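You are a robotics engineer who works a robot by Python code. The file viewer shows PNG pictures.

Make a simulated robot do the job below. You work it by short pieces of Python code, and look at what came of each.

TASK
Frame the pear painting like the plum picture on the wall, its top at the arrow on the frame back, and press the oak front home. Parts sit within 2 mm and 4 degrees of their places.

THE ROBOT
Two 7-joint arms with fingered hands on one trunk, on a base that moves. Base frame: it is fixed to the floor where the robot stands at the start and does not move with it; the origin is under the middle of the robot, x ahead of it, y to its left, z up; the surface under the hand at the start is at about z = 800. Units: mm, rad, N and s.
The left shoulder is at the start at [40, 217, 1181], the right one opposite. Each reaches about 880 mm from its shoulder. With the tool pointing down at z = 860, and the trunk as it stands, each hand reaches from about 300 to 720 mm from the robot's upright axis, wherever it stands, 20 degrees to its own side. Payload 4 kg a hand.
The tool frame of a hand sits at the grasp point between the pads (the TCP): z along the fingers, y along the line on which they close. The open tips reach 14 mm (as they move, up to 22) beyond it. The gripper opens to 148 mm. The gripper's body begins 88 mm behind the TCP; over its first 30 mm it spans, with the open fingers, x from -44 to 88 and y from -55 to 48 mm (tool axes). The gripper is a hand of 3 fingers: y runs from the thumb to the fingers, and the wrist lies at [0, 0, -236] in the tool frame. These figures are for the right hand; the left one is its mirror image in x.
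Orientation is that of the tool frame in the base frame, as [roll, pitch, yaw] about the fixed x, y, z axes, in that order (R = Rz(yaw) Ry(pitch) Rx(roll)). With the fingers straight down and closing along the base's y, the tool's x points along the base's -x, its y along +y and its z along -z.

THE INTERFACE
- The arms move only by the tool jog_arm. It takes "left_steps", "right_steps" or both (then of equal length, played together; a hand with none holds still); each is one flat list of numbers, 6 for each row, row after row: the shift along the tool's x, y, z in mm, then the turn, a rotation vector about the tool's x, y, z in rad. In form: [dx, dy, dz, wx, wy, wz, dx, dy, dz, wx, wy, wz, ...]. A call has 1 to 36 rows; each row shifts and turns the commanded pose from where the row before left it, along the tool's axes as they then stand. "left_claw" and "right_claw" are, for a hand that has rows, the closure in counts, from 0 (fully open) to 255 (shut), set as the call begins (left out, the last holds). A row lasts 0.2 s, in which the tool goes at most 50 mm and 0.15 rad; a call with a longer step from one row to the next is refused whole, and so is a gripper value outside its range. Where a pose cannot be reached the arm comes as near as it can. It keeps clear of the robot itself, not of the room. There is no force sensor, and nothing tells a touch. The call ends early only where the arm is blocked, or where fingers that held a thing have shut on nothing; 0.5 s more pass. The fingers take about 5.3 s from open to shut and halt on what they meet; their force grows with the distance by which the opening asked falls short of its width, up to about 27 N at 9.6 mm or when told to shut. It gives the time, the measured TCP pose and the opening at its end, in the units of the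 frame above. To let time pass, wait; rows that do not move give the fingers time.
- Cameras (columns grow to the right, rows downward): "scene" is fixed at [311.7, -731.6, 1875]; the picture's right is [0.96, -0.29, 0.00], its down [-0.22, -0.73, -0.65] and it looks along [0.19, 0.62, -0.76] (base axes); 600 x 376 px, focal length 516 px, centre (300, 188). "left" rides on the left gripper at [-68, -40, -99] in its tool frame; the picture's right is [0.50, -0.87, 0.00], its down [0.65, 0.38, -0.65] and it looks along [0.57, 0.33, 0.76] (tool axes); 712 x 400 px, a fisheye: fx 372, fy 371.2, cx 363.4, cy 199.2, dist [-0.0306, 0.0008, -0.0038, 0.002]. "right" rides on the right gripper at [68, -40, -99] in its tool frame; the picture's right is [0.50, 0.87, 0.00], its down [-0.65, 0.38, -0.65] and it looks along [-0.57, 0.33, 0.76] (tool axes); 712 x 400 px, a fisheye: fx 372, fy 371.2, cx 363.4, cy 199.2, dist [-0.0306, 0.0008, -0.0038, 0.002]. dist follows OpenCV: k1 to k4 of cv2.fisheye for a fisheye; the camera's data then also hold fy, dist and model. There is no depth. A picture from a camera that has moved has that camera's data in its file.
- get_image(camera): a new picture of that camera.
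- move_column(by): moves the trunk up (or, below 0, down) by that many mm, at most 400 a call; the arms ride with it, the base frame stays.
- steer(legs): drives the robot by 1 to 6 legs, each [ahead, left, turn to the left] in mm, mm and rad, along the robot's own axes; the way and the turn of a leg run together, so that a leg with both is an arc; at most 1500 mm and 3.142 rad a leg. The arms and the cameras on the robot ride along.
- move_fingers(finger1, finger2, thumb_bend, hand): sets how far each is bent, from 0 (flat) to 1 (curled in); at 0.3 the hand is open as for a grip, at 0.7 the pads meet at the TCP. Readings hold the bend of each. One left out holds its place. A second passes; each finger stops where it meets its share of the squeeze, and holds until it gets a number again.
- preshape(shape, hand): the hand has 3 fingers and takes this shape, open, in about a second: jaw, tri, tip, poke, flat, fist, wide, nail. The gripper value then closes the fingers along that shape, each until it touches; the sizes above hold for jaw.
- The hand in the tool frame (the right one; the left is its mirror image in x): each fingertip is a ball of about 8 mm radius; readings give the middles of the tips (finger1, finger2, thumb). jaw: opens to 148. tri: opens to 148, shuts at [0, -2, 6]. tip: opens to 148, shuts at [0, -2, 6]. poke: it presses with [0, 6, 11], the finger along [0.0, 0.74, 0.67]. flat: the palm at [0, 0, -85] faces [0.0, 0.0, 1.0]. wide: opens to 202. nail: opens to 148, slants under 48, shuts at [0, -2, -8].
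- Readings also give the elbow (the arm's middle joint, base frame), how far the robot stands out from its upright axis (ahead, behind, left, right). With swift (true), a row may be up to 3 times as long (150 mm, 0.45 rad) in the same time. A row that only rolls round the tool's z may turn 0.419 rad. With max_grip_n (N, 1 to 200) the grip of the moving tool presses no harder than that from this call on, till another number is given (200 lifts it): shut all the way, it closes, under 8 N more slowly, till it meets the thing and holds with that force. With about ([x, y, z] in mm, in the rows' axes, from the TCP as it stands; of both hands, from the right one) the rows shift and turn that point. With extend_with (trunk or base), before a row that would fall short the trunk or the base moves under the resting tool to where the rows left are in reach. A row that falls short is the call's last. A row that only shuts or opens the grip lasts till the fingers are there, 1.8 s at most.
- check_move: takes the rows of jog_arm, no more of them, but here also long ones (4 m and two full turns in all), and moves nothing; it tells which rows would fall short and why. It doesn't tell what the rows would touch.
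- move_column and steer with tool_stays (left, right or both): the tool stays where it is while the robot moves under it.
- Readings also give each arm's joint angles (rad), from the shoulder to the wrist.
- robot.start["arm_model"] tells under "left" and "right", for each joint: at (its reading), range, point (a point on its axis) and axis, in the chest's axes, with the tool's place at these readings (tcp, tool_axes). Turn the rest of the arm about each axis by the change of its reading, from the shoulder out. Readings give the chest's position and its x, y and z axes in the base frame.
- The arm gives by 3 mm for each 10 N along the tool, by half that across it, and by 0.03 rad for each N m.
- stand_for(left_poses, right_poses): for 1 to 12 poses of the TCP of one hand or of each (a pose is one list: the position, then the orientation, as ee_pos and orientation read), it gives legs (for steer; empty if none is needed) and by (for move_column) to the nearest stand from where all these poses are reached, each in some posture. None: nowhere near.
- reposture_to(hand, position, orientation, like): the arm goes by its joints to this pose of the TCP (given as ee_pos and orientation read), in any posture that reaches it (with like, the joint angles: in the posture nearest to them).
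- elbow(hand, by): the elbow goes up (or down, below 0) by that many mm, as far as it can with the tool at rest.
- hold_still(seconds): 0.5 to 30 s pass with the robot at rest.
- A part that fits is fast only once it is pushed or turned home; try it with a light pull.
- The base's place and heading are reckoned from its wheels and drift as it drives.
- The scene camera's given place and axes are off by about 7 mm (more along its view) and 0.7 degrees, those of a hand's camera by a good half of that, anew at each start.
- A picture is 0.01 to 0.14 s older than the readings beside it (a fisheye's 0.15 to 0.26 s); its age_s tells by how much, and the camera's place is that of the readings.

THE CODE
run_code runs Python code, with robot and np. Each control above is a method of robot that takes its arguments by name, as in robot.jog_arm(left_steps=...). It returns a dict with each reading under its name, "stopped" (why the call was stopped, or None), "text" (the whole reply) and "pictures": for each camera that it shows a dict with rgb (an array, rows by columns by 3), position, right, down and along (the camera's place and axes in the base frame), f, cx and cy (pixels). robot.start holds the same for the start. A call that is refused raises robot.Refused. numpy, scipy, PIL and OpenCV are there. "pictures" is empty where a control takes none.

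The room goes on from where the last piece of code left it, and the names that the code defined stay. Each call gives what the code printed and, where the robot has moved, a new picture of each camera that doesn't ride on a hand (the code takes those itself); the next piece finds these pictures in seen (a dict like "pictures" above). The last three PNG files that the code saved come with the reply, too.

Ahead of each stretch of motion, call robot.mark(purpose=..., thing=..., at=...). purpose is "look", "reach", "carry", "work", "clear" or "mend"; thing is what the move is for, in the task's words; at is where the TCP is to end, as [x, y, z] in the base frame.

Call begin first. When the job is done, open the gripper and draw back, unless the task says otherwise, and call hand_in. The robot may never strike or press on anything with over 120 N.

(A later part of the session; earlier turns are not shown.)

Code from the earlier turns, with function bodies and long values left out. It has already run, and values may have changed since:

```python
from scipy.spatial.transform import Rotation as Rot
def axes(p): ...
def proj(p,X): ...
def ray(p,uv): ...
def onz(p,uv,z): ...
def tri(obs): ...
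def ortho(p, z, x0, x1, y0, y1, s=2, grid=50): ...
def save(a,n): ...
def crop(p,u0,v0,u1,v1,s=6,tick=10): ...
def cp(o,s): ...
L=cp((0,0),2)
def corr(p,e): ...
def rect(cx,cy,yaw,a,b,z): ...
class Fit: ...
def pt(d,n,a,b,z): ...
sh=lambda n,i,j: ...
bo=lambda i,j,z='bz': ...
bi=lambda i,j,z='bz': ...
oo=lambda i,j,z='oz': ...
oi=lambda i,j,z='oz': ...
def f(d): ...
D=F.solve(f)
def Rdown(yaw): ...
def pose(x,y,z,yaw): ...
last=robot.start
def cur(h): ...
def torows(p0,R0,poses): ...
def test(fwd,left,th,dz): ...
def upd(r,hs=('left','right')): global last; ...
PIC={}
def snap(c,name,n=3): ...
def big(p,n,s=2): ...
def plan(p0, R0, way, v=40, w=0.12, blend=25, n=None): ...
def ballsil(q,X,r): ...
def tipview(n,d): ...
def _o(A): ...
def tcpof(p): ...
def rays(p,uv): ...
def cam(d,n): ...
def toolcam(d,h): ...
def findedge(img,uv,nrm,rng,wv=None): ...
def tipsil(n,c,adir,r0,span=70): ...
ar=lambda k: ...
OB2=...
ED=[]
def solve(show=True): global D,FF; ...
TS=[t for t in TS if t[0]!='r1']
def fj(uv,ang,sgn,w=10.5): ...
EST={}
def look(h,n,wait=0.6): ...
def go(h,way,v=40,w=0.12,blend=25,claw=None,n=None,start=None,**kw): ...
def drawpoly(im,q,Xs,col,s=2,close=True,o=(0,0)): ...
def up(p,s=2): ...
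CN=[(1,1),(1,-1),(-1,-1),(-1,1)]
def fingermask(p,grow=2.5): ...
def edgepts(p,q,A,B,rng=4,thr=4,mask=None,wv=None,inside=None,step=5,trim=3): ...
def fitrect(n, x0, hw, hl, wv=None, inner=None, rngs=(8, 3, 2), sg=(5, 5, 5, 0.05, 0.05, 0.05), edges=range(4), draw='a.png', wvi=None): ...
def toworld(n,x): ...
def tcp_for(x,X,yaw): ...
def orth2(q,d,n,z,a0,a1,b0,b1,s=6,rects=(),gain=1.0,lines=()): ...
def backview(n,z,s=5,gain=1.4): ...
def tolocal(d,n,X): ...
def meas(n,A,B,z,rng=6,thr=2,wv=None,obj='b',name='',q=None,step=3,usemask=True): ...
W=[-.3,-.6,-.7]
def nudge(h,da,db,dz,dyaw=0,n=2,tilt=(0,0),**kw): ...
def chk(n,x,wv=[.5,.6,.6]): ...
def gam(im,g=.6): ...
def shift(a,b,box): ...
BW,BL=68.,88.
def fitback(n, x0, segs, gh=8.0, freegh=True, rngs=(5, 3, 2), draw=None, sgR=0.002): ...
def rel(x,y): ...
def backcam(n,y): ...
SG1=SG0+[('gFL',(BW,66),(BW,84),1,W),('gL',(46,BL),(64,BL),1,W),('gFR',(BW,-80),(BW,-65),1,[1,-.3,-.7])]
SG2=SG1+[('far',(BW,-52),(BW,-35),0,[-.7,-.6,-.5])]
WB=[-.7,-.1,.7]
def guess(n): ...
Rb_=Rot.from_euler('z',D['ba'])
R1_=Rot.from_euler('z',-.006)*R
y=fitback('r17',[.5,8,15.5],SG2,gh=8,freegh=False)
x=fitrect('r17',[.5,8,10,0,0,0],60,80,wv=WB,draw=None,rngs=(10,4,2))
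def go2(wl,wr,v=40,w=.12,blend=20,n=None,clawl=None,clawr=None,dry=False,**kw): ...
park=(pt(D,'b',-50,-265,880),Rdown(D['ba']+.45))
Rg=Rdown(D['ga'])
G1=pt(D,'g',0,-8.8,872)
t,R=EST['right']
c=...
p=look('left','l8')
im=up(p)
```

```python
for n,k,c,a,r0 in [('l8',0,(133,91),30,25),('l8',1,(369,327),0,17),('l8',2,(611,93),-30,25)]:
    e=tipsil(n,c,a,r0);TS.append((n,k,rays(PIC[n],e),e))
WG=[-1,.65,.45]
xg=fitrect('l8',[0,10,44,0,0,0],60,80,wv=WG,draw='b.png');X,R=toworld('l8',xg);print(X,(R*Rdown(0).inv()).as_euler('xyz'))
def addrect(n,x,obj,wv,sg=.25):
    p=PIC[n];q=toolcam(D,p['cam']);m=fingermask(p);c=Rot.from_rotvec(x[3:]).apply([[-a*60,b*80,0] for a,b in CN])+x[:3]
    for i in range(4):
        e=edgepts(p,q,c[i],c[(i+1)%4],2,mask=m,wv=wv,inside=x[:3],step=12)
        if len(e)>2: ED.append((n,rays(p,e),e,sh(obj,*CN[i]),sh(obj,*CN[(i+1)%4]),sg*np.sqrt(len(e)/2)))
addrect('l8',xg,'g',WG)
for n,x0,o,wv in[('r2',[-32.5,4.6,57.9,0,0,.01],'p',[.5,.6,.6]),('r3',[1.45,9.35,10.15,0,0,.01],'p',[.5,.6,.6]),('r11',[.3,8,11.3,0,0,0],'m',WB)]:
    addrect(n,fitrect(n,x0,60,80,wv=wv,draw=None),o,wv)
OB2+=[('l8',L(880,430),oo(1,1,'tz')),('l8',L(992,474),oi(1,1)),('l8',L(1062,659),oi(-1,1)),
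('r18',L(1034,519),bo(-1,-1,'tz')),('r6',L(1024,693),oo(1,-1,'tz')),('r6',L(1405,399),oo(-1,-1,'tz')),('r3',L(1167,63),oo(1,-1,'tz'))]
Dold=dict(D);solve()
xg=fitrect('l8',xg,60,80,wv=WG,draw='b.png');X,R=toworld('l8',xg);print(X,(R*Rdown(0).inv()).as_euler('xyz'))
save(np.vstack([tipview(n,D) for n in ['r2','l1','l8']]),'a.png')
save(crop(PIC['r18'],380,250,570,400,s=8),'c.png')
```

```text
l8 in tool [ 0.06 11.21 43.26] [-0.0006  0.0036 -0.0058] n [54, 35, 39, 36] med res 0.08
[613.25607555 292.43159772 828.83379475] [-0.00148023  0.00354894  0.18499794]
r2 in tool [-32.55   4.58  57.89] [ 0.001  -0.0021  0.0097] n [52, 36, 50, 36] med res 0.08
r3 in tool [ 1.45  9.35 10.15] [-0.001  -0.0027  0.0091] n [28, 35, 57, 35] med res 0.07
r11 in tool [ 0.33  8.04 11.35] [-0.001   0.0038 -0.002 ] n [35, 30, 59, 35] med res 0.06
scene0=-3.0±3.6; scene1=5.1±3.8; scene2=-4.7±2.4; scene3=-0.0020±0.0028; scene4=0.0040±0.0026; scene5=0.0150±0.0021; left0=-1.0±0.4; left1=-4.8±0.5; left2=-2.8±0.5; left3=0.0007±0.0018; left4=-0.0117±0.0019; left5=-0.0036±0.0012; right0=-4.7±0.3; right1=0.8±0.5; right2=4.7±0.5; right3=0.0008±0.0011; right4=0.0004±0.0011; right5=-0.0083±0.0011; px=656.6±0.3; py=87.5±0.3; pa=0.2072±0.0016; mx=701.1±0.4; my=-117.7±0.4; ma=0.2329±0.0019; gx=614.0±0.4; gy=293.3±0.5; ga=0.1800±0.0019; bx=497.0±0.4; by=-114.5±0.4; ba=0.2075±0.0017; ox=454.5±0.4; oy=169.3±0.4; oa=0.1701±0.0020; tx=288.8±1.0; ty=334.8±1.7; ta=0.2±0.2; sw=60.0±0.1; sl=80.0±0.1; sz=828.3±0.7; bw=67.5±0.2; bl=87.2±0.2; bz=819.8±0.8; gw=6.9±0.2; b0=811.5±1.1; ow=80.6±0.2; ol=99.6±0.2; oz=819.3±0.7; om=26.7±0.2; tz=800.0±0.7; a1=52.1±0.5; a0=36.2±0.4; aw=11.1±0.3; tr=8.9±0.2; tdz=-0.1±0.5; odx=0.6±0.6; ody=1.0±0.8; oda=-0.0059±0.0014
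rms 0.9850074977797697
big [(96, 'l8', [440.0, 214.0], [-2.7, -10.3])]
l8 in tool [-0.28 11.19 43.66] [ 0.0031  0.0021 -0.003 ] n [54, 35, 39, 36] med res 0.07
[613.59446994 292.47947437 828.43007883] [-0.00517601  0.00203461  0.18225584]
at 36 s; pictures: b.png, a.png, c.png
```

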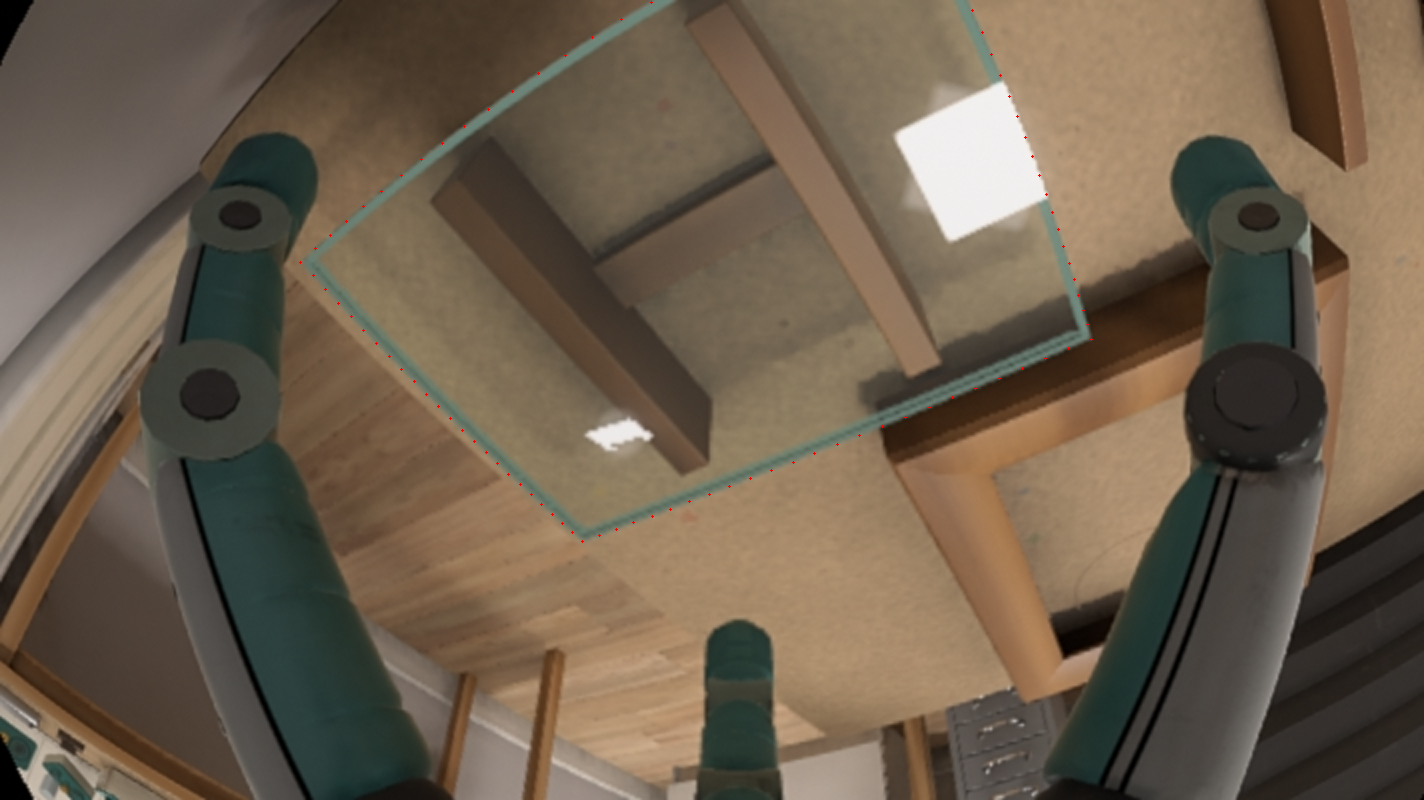

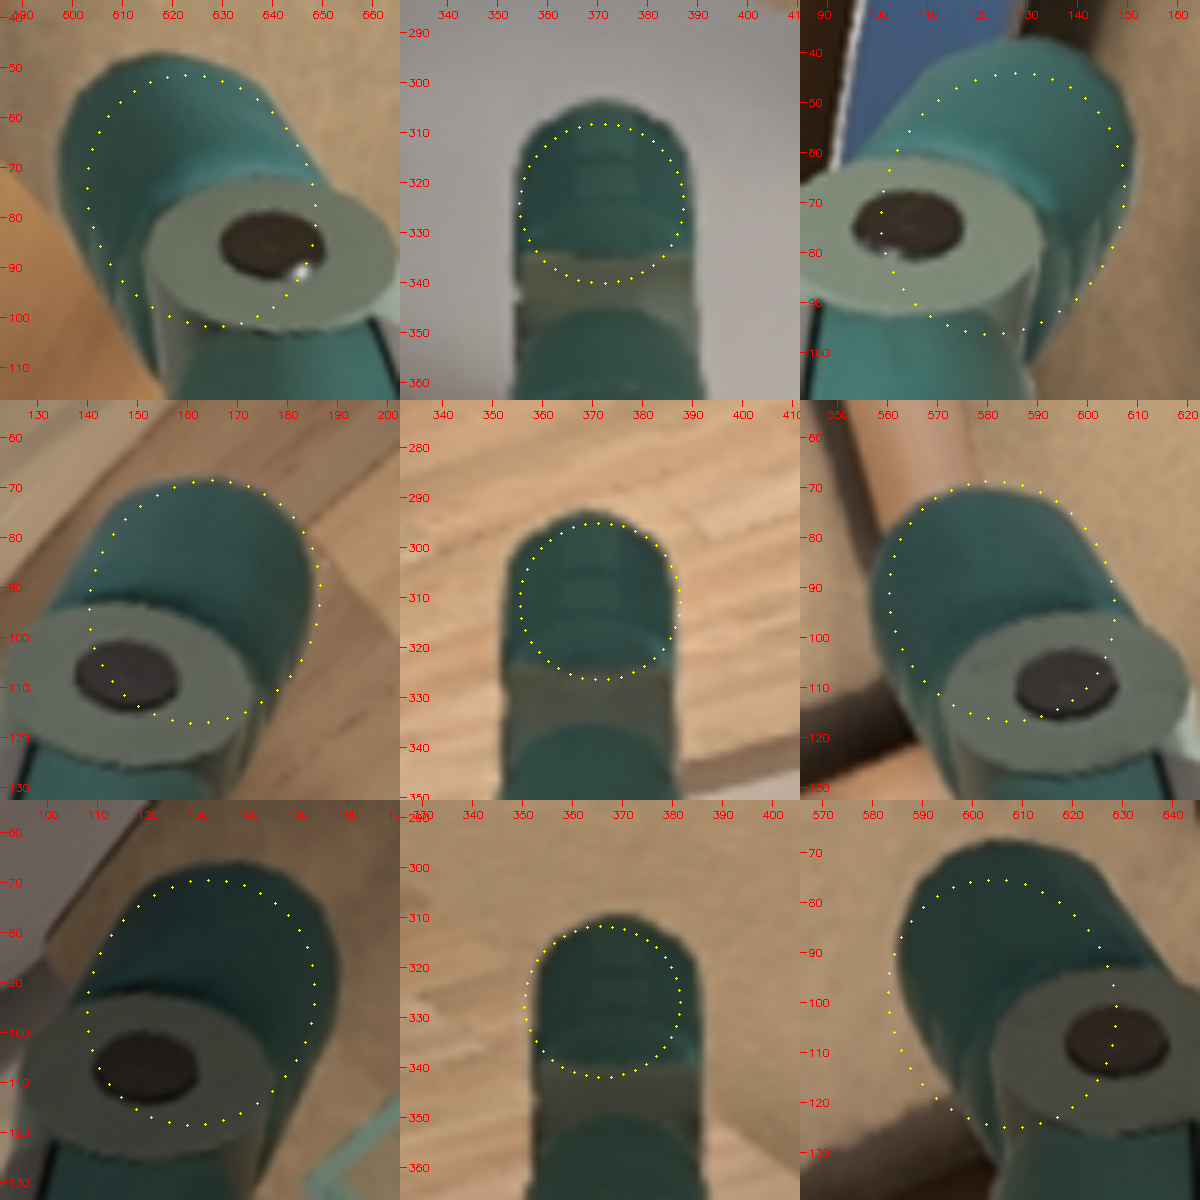

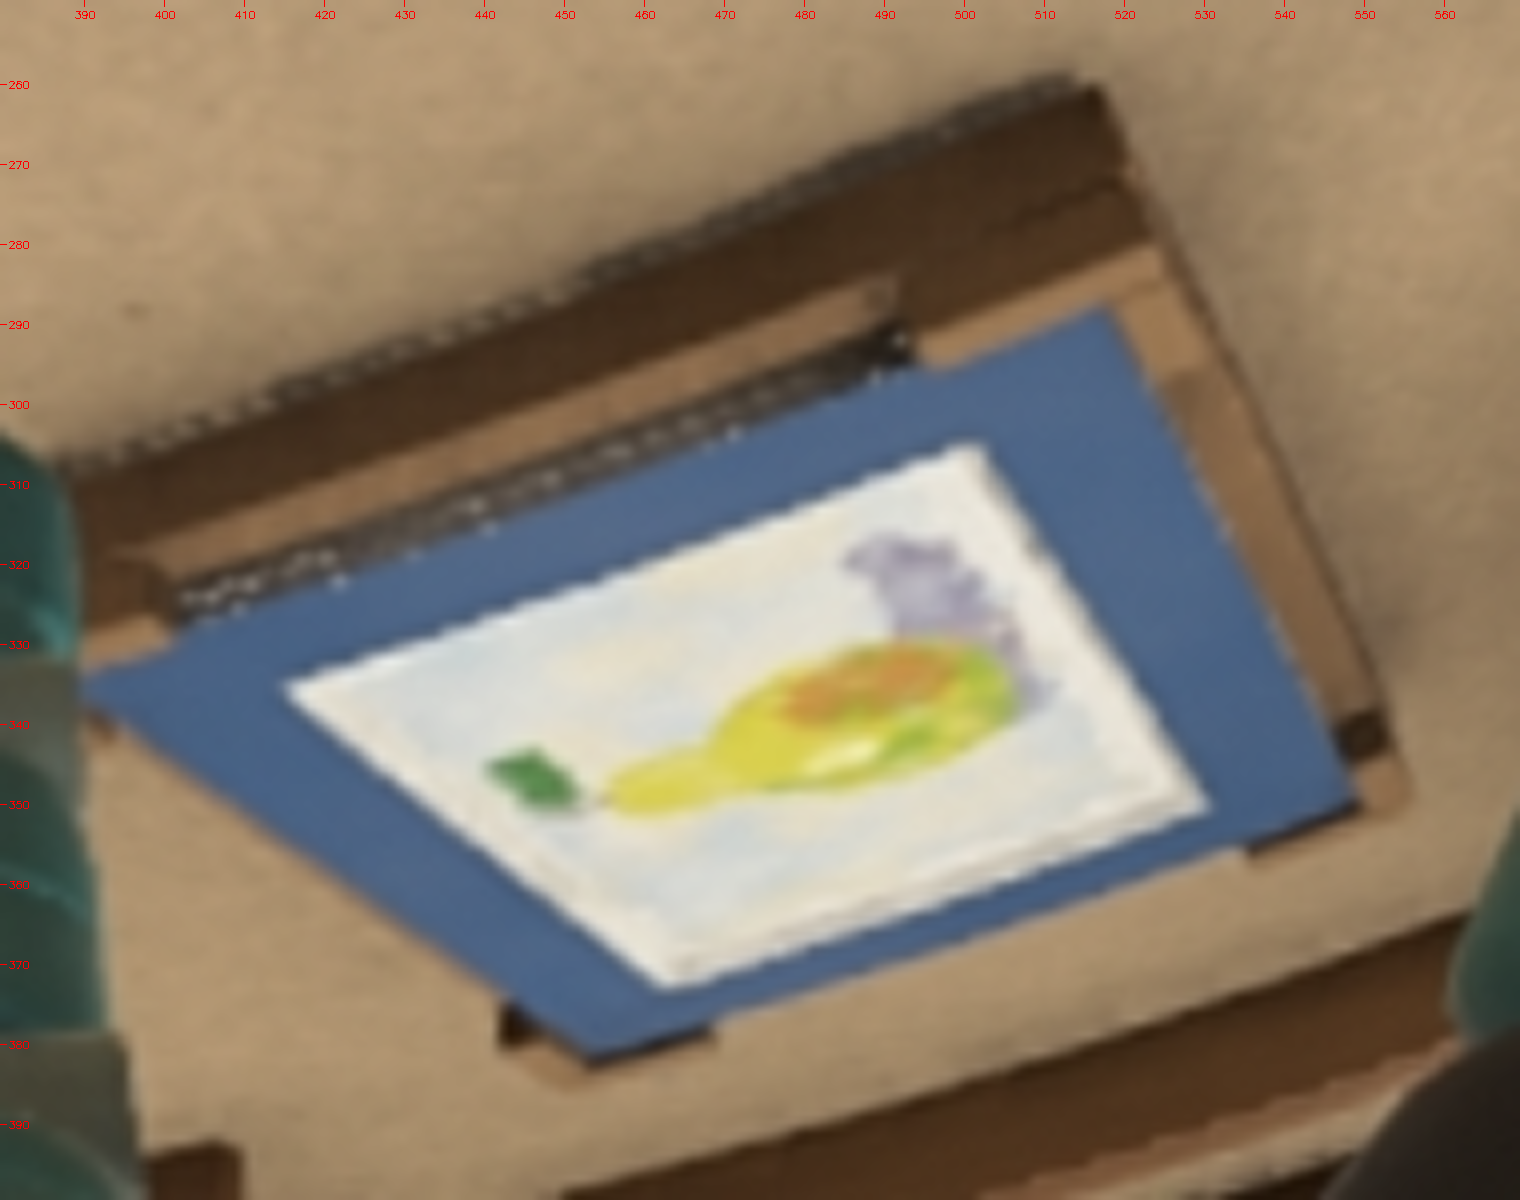

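```python
OB2.pop(96);solve(False)
xg=fitrect('l8',xg,60,80,wv=WG,draw=None);X,R=toworld('l8',xg);yg=(R*Rdown(0).inv()).as_euler('xyz')[2];print(X,yg)
T,R=tcp_for(np.array([0,8.3,7.0,0,0,0]),X,yg)
go('left',[(T,R)],n=4)
p=look('left','l9');xg=fitrect('l9',[0,8.3,7,0,0,0],60,80,wv=WG);X,R=toworld('l9',xg);print(X,(R*Rdown(0).inv()).as_euler('xyz'))
```

```text
big []
l8 in tool [-0.26 11.21 43.66] [ 0.0022  0.0017 -0.0023] n [54, 35, 39, 36] med res 0.07
[613.57175484 292.49222475 828.43232035] 0.18157224729862334
t 38.5 stopped None base [83.5, -47.5, 0.191] chest [88.8, -52.1, 1181.0]
left [613.3 285.3 835.3] rpy [-0.0016 -0.003   0.1776] gap 165.7 bend [0.23, 0.23, 0.17] tips [[-79.3, 44.7, 1.3], [77.9, 45.2, 1.3], [0.1, -90.9, -0.3]] q [1.414, 0.586, -1.646, 1.304, -2.15, 1.644, -1.34]
err [-1.8  1.  -0.1] [-0.001  -0.0032 -0.004 ]
l9 tcp [613.3 284.9 835.9] [-0.0025 -0.0014  0.1778]
l9 in tool [-0.71  8.96  6.74] [ 0.0006  0.0027 -0.0022] n [59, 39, 43, 26] med res 0.08
[612.39326434 293.82589976 829.14226027] [-0.00312909  0.00127791  0.17995969]
at 39 s; pictures: scene, a.png
```

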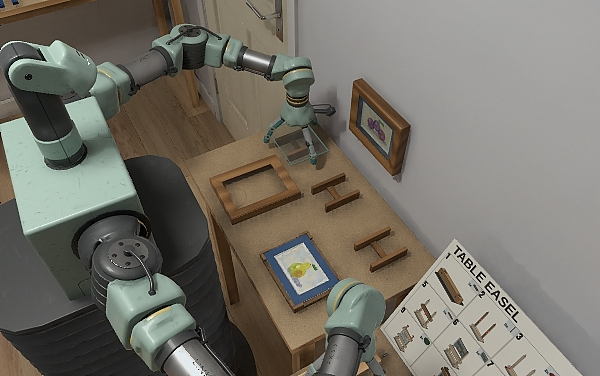

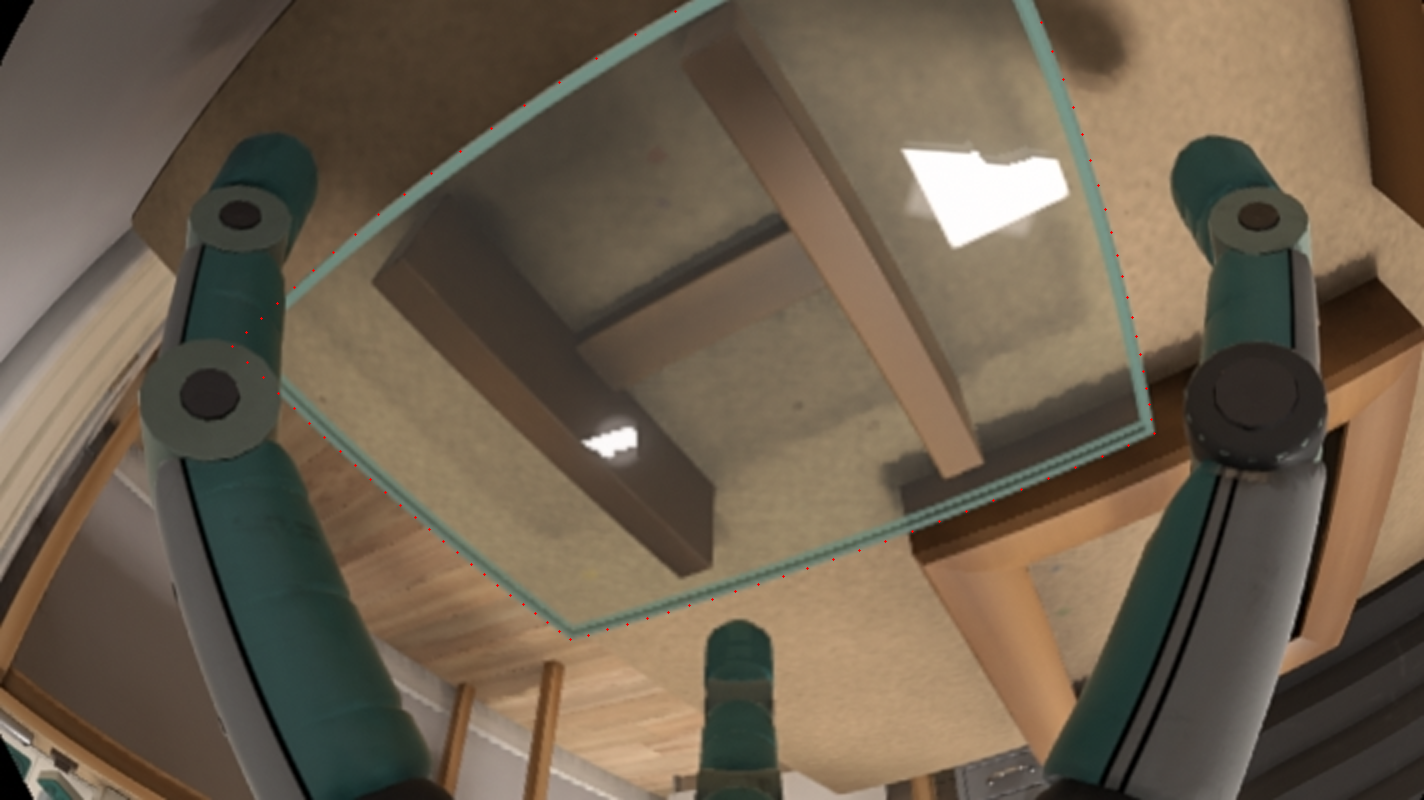

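```python
upd(robot.jog_arm(left_steps=[-.6,.3,.7,0,0,0]+[0]*6*4,left_claw=90,max_grip_n=10),['left'])
p=look('left','l10',.3);xg=fitrect('l10',[0,8.3,6.3,0,0,0],60,80,wv=WG,draw='b.png')
assert 132<last['left_finger_gap']<143
robot.mark(purpose='carry',thing='glass pane',at=pt(D,'b',0,-8.3,827).tolist())
t,R=EST['left']
go('left',[(t+[-1,0,14],R)],n=3)
p=look('left','l11',.5);xg=fitrect('l11',xg,60,80,wv=WG);X,R=toworld('l11',xg);print(X,(R*Rdown(0).inv()).as_euler('xyz'))
```

```text
t 40.7 stopped None base [83.5, -47.5, 0.191] chest [88.7, -52.1, 1181.0]
left [614.8 286.2 834.9] rpy [-0.0016 -0.003   0.1776] gap 137.2 bend [0.34, 0.34, 0.33] tips [[-65.3, 34.7, 7.1], [66.0, 34.2, 7.9], [0.6, -78.5, 5.9]] q [1.415, 0.585, -1.648, 1.297, -2.149, 1.644, -1.347]
l10 tcp [614.4 285.8 836.5] [-0.0017 -0.0012  0.1784]
l10 in tool [0.37 7.3  7.58] [ 0.003   0.0021 -0.0066] n [43, 15, 31, 16] med res 0.08
t 41.8 stopped None base [83.5, -47.5, 0.191] chest [88.8, -52.1, 1181.0]
left [612.9 287.1 849. ] rpy [-0.0016 -0.003   0.1776] gap 137.2 bend [0.34, 0.34, 0.33] tips [[-64.1, 34.4, 6.1], [66.0, 34.2, 7.9], [0.6, -78.5, 5.9]] q [1.44, 0.595, -1.649, 1.319, -2.143, 1.667, -1.347]
err [-0.5  1.3 -1.5] [ 0.0004 -0.0018 -0.0008]
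l11 tcp [613.7 286.8 849.4] [-0.0026 -0.0036  0.1779]
l11 in tool [0.52 7.26 8.25] [ 0.0004  0.0033 -0.0082] n [44, 15, 31, 16] med res 0.05
[611.92017929 293.85278278 841.07908553] [-0.00298263 -0.0003102   0.18609732]
at 42 s; pictures: scene, b.png, a.png
```

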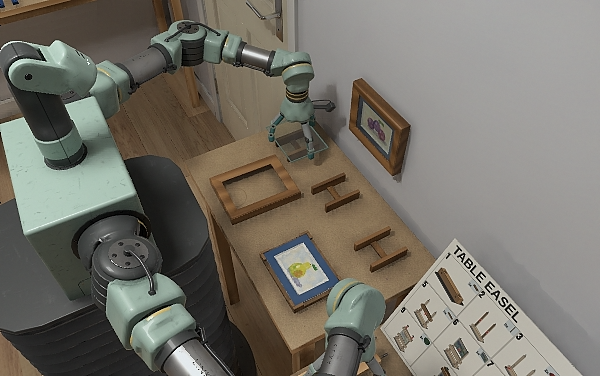

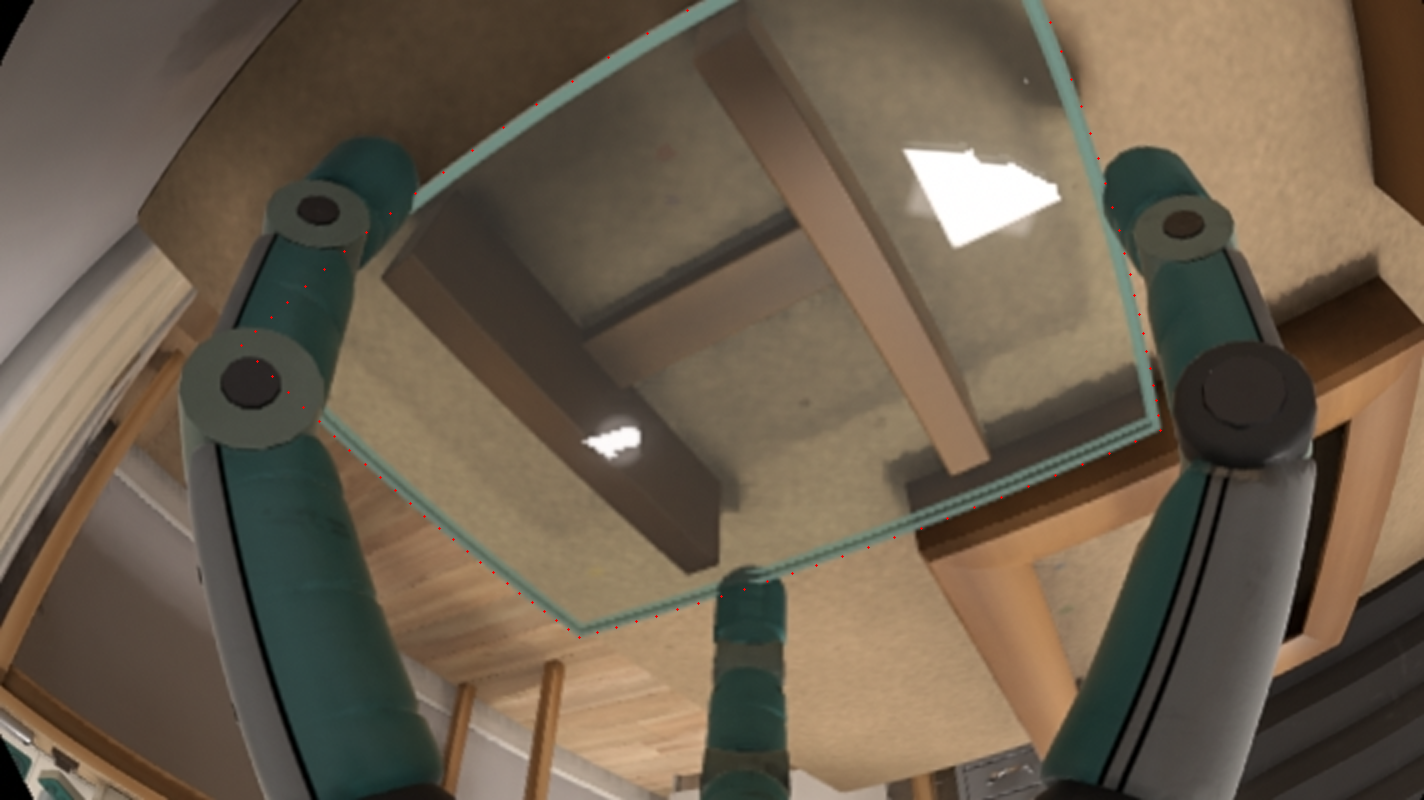

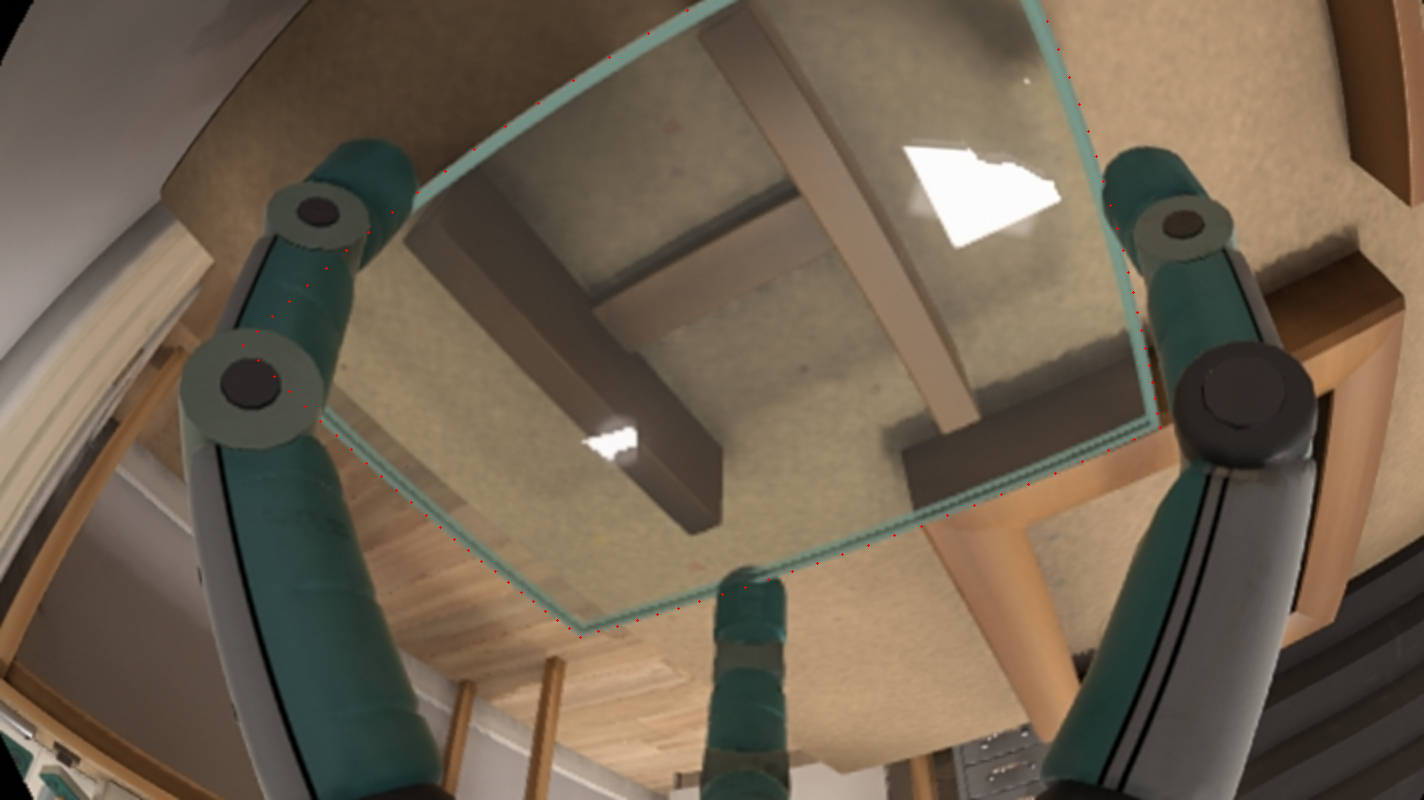

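```python
xs=xg.copy(); xs[3:5]=0
T,R=tcp_for(xs,pt(D,'b',0,0,827),D['ba'])
t,R0=EST['left']
go('left',[(t+[-14,-35,14],R0),(T+[4,12,24],R),(T,R)],v=28,blend=14)
p=look('left','l12');xg=fitrect('l12',xg,60,80,wv=WG,draw=None,rngs=(3,2));X,R=toworld('l12',xg);print(X,tolocal(D,'b',X),(R*Rdown(D['ba']).inv()).as_euler('xyz'))
save(up(p),'a.png');save(backview('l12',D['bz'],s=7,gain=1.2),'b.png');save(crop(look('right','r19',0),340,230,600,400,s=6),'c.png')
```

```text
t 45.9 stopped None base [83.5, -47.5, 0.191] chest [87.7, -53.1, 1179.2]
left [ 500.2 -120.9  835.2] rpy [0.0046 0.002  0.2066] gap 137.2 bend [0.34, 0.34, 0.33] tips [[-64.1, 34.4, 6.1], [64.3, 34.8, 6.7], [0.6, -78.5, 5.9]] q [1.323, -0.143, -1.628, 1.492, -2.407, 1.859, -0.494]
err [ 1.2  0.4 -0.1] [0.0041 0.0029 0.0075]
l12 tcp [ 500.5 -120.2  834.1] [0.0053 0.0026 0.2045]
l12 in tool [0.38 7.71 8.14] [-0.0013  0.0034 -0.0072] n [44, 16, 30, 16] med res 0.04
[ 498.5744175  -112.6944373   825.99496279] [[1.82311888 1.22261788]] [0.00529697 0.00722733 0.00451642]
r19 tcp [ 503.9 -385.6  880.8] [-1.000e-04 -1.200e-03  6.585e-01]
at 46 s; pictures: scene, a.png, b.png, c.png
```

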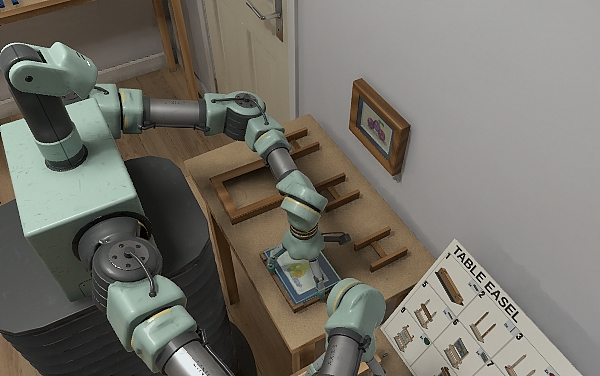

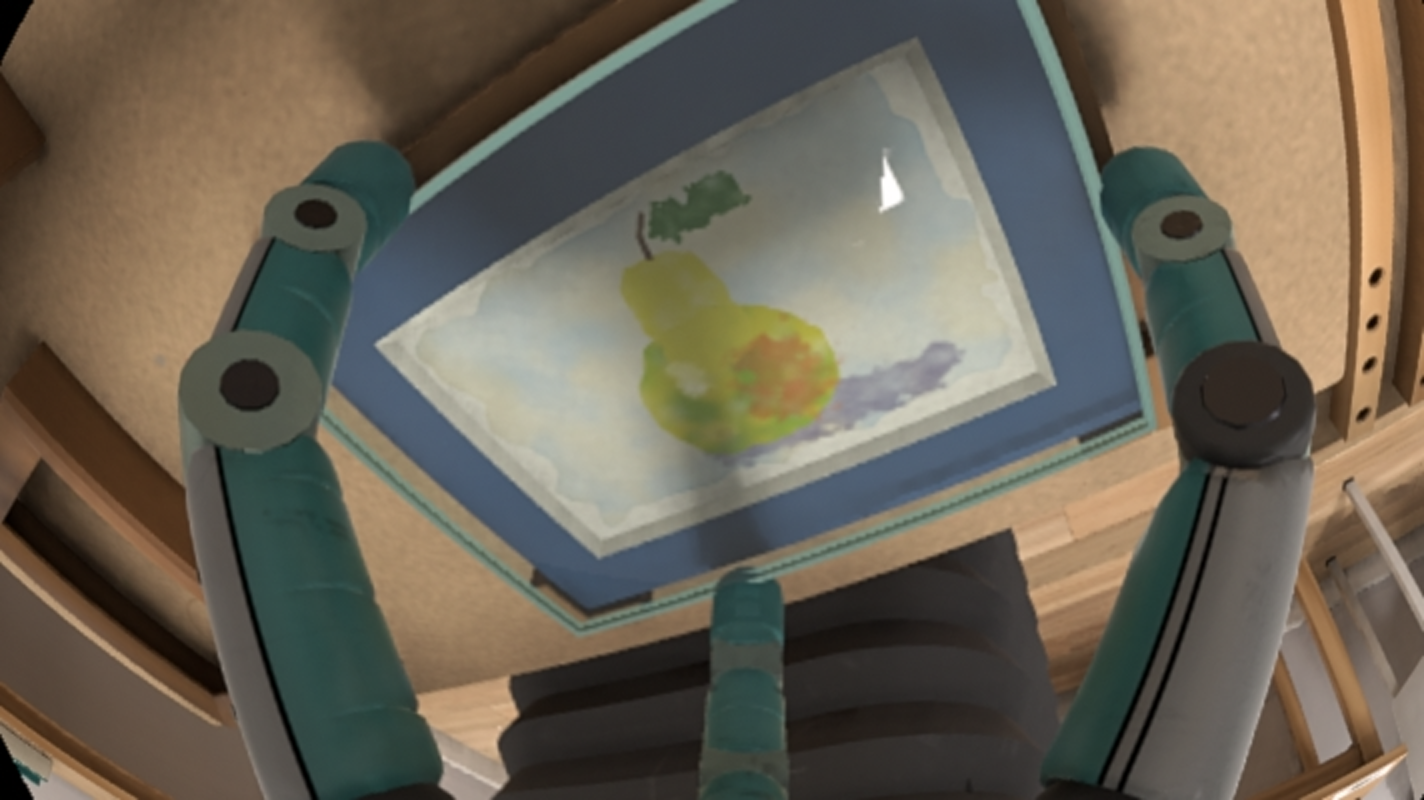

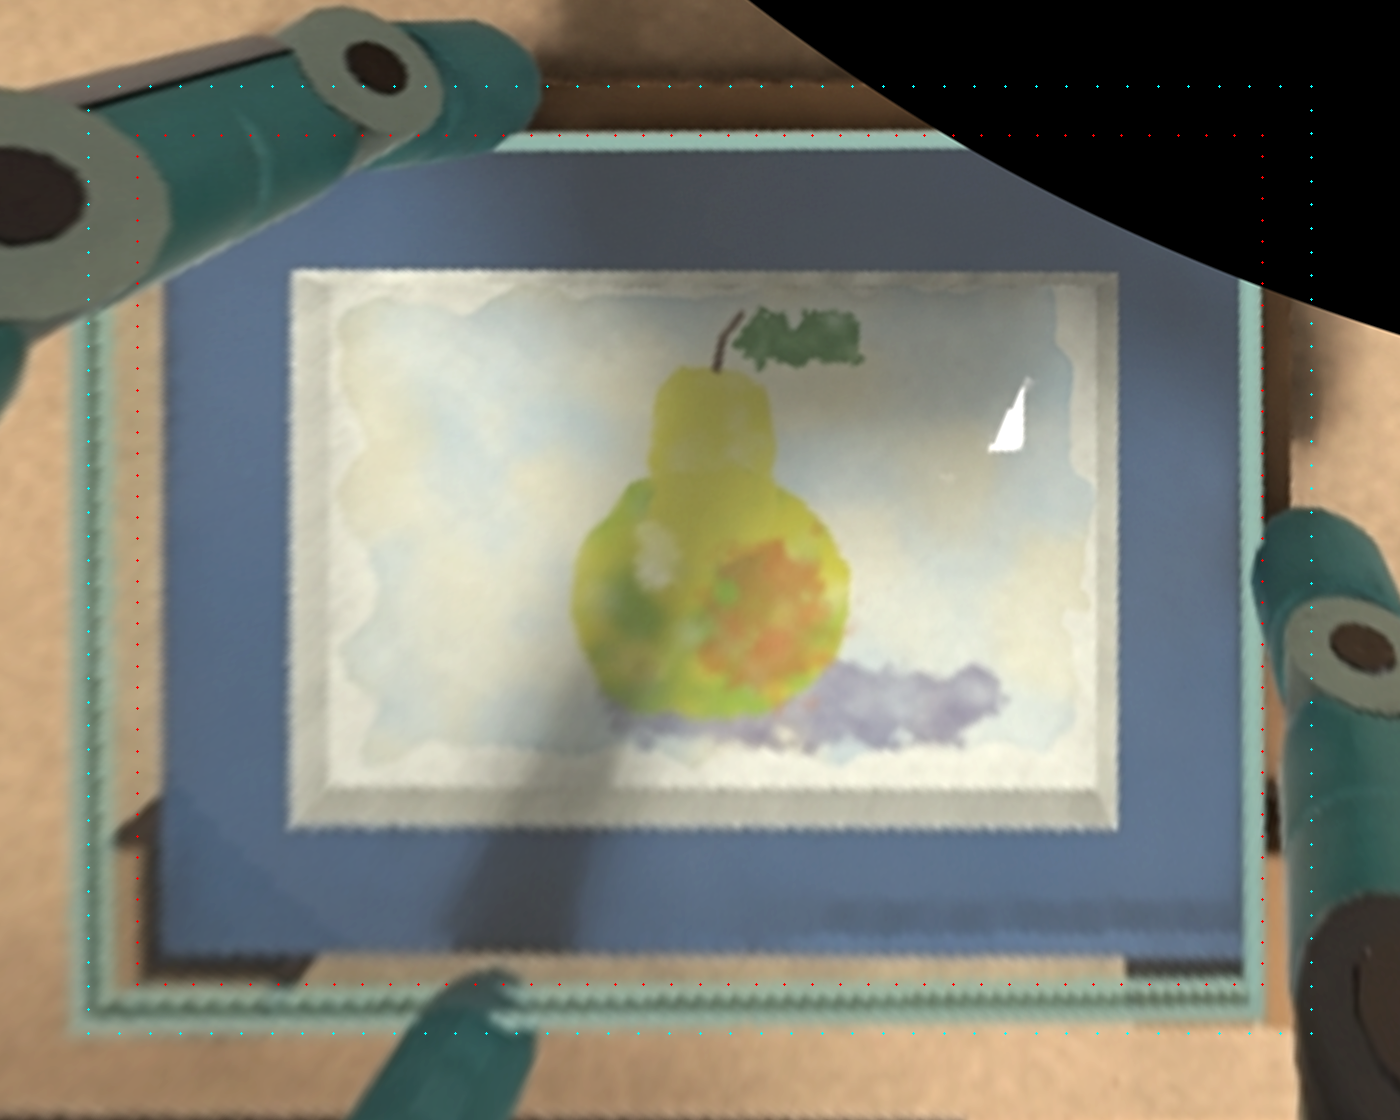

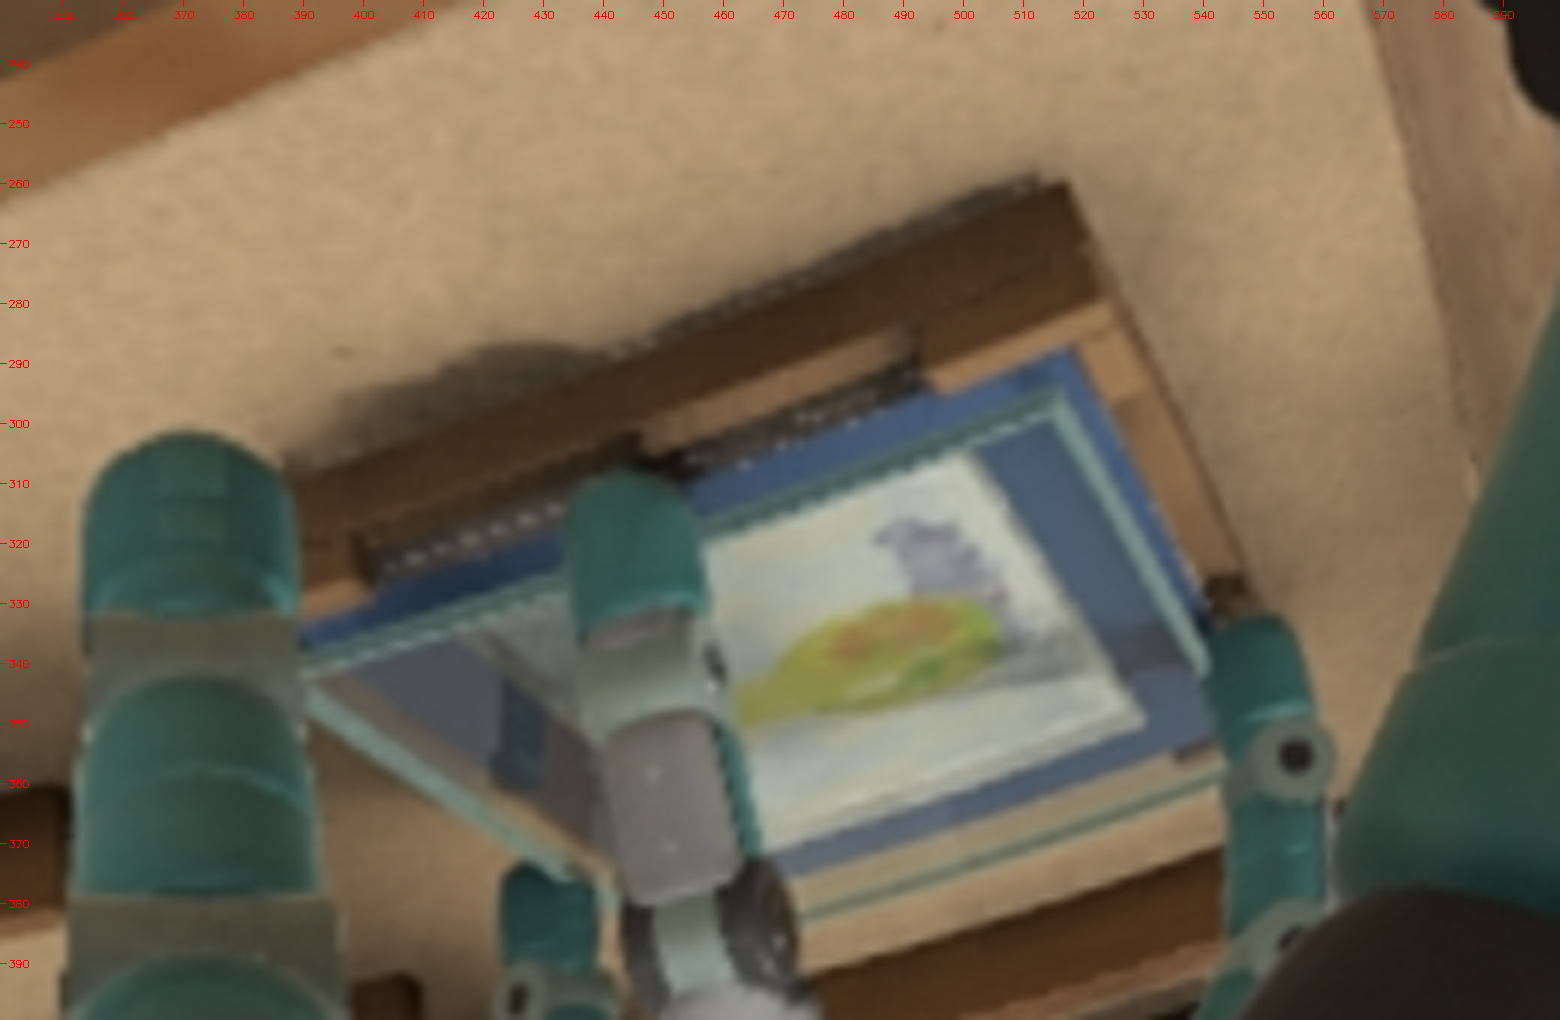

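```python
WW=[.7,.6,.3]
x17=fitrect('r17',[.3,7.7,9.2,0,0,.003],60,80,wv=WB,draw=None);w17=fitrect('r17',x17,41.05,61.05,wv=WW,draw=None,rngs=(3,2));rel(w17,x17)
y17=fitback('r17',[.5,8,15.5],SG1[:4],gh=8,freegh=False);rel(w17,y17)
SGL=[('far',(BW,-20),(BW,28),0,[.6,-.5,-.9]),('right',(0,-BL),(30,-BL),0,W)]
def chkg(n,xg,w0):
    xg=fitrect(n,xg,60,80,wv=WG,draw=None,rngs=(3,2));w=fitrect(n,w0,41.05,61.05,wv=WW,draw='a.png',rngs=(6,3,2));o=rel(xg,w)
    y=fitback(n,w[:3]+[0,0,5.9],SGL);rel(xg,y);return xg,w,o
xg,w,o=chkg('l12',xg,[1.5,7,17,0,0,0])
```

```text
r17 in tool [0.5  7.58 9.27] [ 0.0022 -0.0036  0.0041] n [34, 30, 59, 32] med res 0.1
r17 in tool [0.47 7.64 9.1 ] [ 0.0035 -0.0002  0.005 ] n [58, 38, 53, 34] med res 0.06
  rel a,b,h [0.03 0.06 0.17] rot [-0.0012  0.0034 -0.0009]
r17 back in tool [ 0.36  7.22 14.99] [0.0031 0.     0.0067] gh 8.0 [('near', 27, 0.12), ('right', 27, -0.04), ('gFL', 12, 0.12), ('gL', 13, 0.03)]
  rel a,b,h [-0.12  0.41  5.89] rot [-0.0004 -0.0002  0.0017]
l12 in tool [0.38 7.71 8.14] [-0.0013  0.0034 -0.0072] n [44, 16, 30, 16] med res 0.04
l12 in tool [ 3.03  7.43 18.17] [ 0.007  -0.0037 -0.0006] n [48, 37, 55, 22] med res 0.06
  rel a,b,h [ 2.69  0.21 10.02] rot [0.0083 0.0071 0.0066]
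l12 back in tool [ 3.33  7.19 23.97] [ 0.0054 -0.0024 -0.0044] gh 8.0 [('far', 15, -0.02), ('right', 33, 0.19)]
  rel a,b,h [ 2.99  0.42 15.83] rot [0.0067 0.0058 0.0028]
at 46 s; pictures: a.png
```

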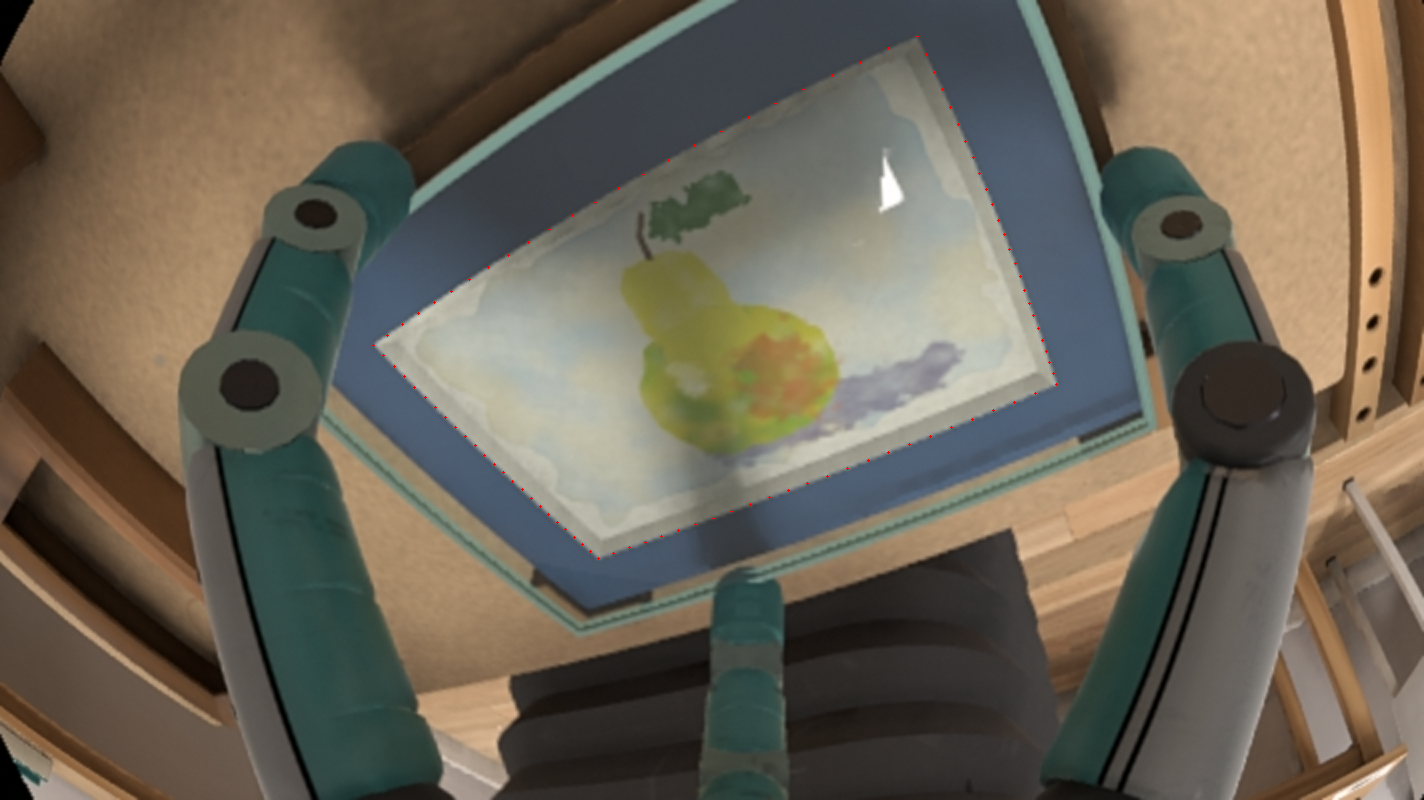

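```python
nudge('left',-2.8,-.5,-3.3,-.006,tilt=(-.005,-.005))
p=look('left','l13');xg,w,o=chkg('l13',xg,w+[-2.7,.5,-3.3,0,0,0])
```

```text
t 46.6 stopped None base [83.5, -47.5, 0.191] chest [87.7, -53.1, 1179.2]
left [ 497.5 -122.2  831.9] rpy [ 0.0006 -0.006   0.1956] gap 137.2 bend [0.34, 0.34, 0.33] tips [[-64.1, 34.4, 6.1], [64.3, 34.8, 6.7], [0.6, -78.5, 5.9]] q [1.319, -0.143, -1.632, 1.504, -2.414, 1.854, -0.487]
err [-0.4 -0.9  1.1] [ 0.0009 -0.0034 -0.0029]
l13 tcp [ 497.1 -122.2  832.3] [ 0.0009 -0.0057  0.1959]
l13 in tool [0.42 7.81 8.01] [-0.0002  0.     -0.0076] n [44, 16, 30, 16] med res 0.06
l13 in tool [ 1.71  8.4  15.41] [ 0.0059 -0.0026 -0.0018] n [49, 38, 55, 22] med res 0.07
  rel a,b,h [ 1.31 -0.64  7.38] rot [0.0062 0.0026 0.0058]
l13 back in tool [ 1.95  8.11 21.2 ] [ 0.0009  0.006  -0.0073] gh 8.0 [('far', 33, -0.04), ('right', 30, 0.06)]
  rel a,b,h [ 1.45 -0.32 13.2 ] rot [ 0.0011 -0.0059  0.0002]
at 47 s; pictures: scene, a.png
```

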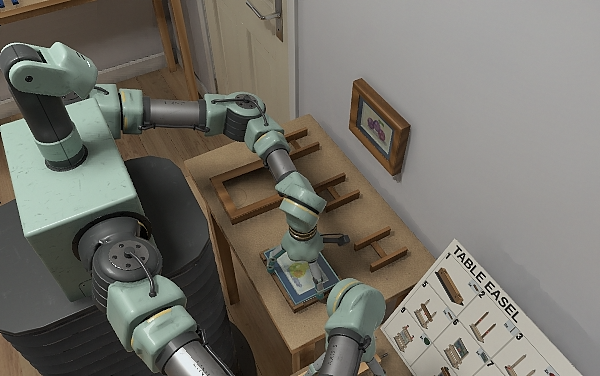

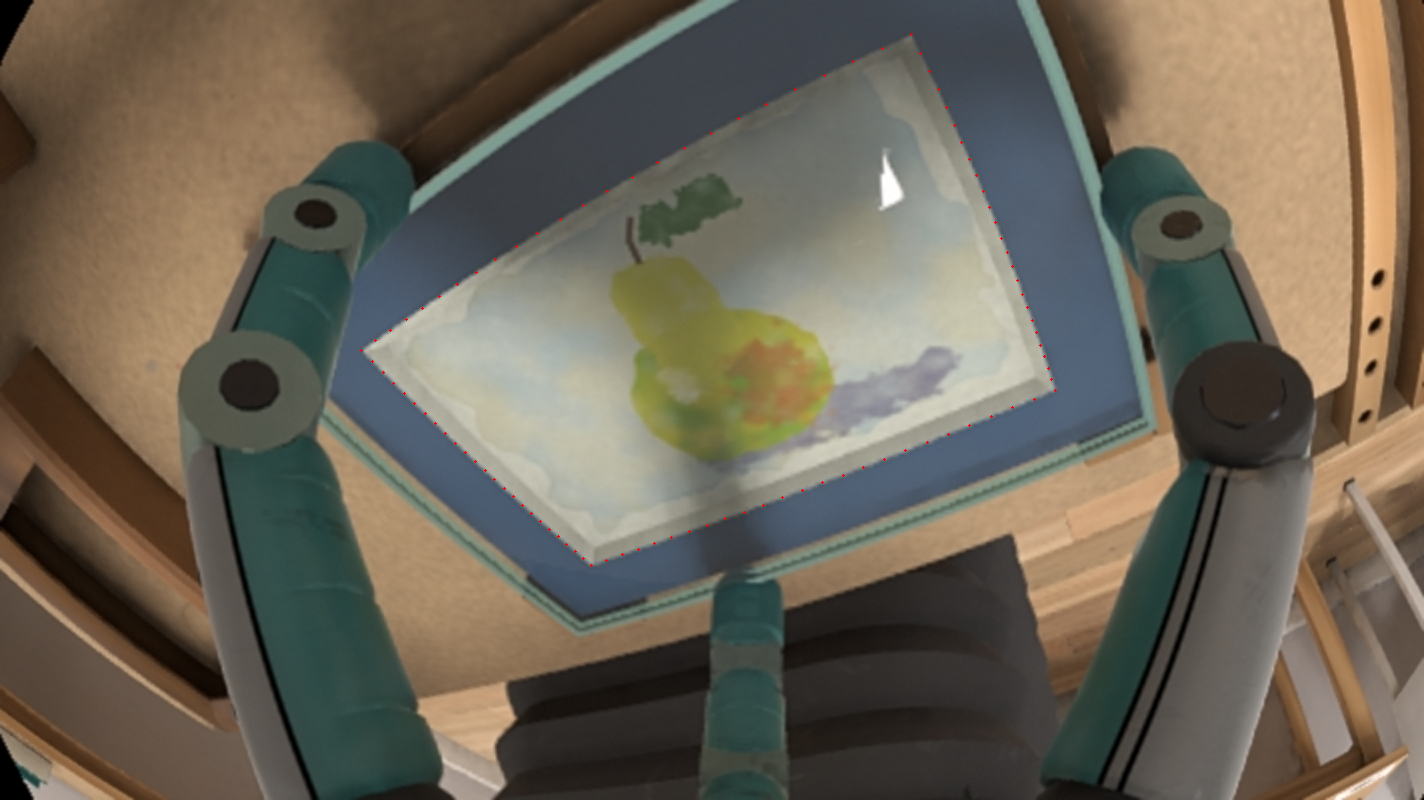

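```python
upd(robot.hold_still(seconds=.5),['left'])
p=look('left','l14',0);xg,w,o=chkg('l14',xg,w)
```

```text
t 47.1 stopped None base [83.5, -47.5, 0.191] chest [87.7, -53.1, 1179.2]
left [ 497.4 -122.   831.7] rpy [ 0.0006 -0.006   0.1956] gap 137.2 bend [0.34, 0.34, 0.33] tips [[-64.1, 34.4, 6.1], [64.3, 34.8, 6.7], [0.6, -78.5, 5.9]] q [1.318, -0.143, -1.634, 1.504, -2.416, 1.854, -0.487]
l14 tcp [ 496.9 -122.   832.2] [ 0.0006 -0.0064  0.195 ]
l14 in tool [0.43 7.77 8.12] [-0.0012  0.0019 -0.0068] n [44, 16, 30, 16] med res 0.07
l14 in tool [ 0.77  8.75 14.73] [ 0.0027  0.0035 -0.0103] n [49, 38, 54, 21] med res 0.07
  rel a,b,h [ 0.3  -1.    6.61] rot [ 0.0039 -0.0017 -0.0035]
l14 back in tool [ 1.03  8.72 20.61] [ 0.0006  0.0067 -0.0122] gh 8.0 [('far', 43, -0.02), ('right', 34, -0.12)]
  rel a,b,h [ 0.5  -0.96 12.49] rot [ 0.0018 -0.0048 -0.0055]
at 47 s; pictures: scene, a.png
```

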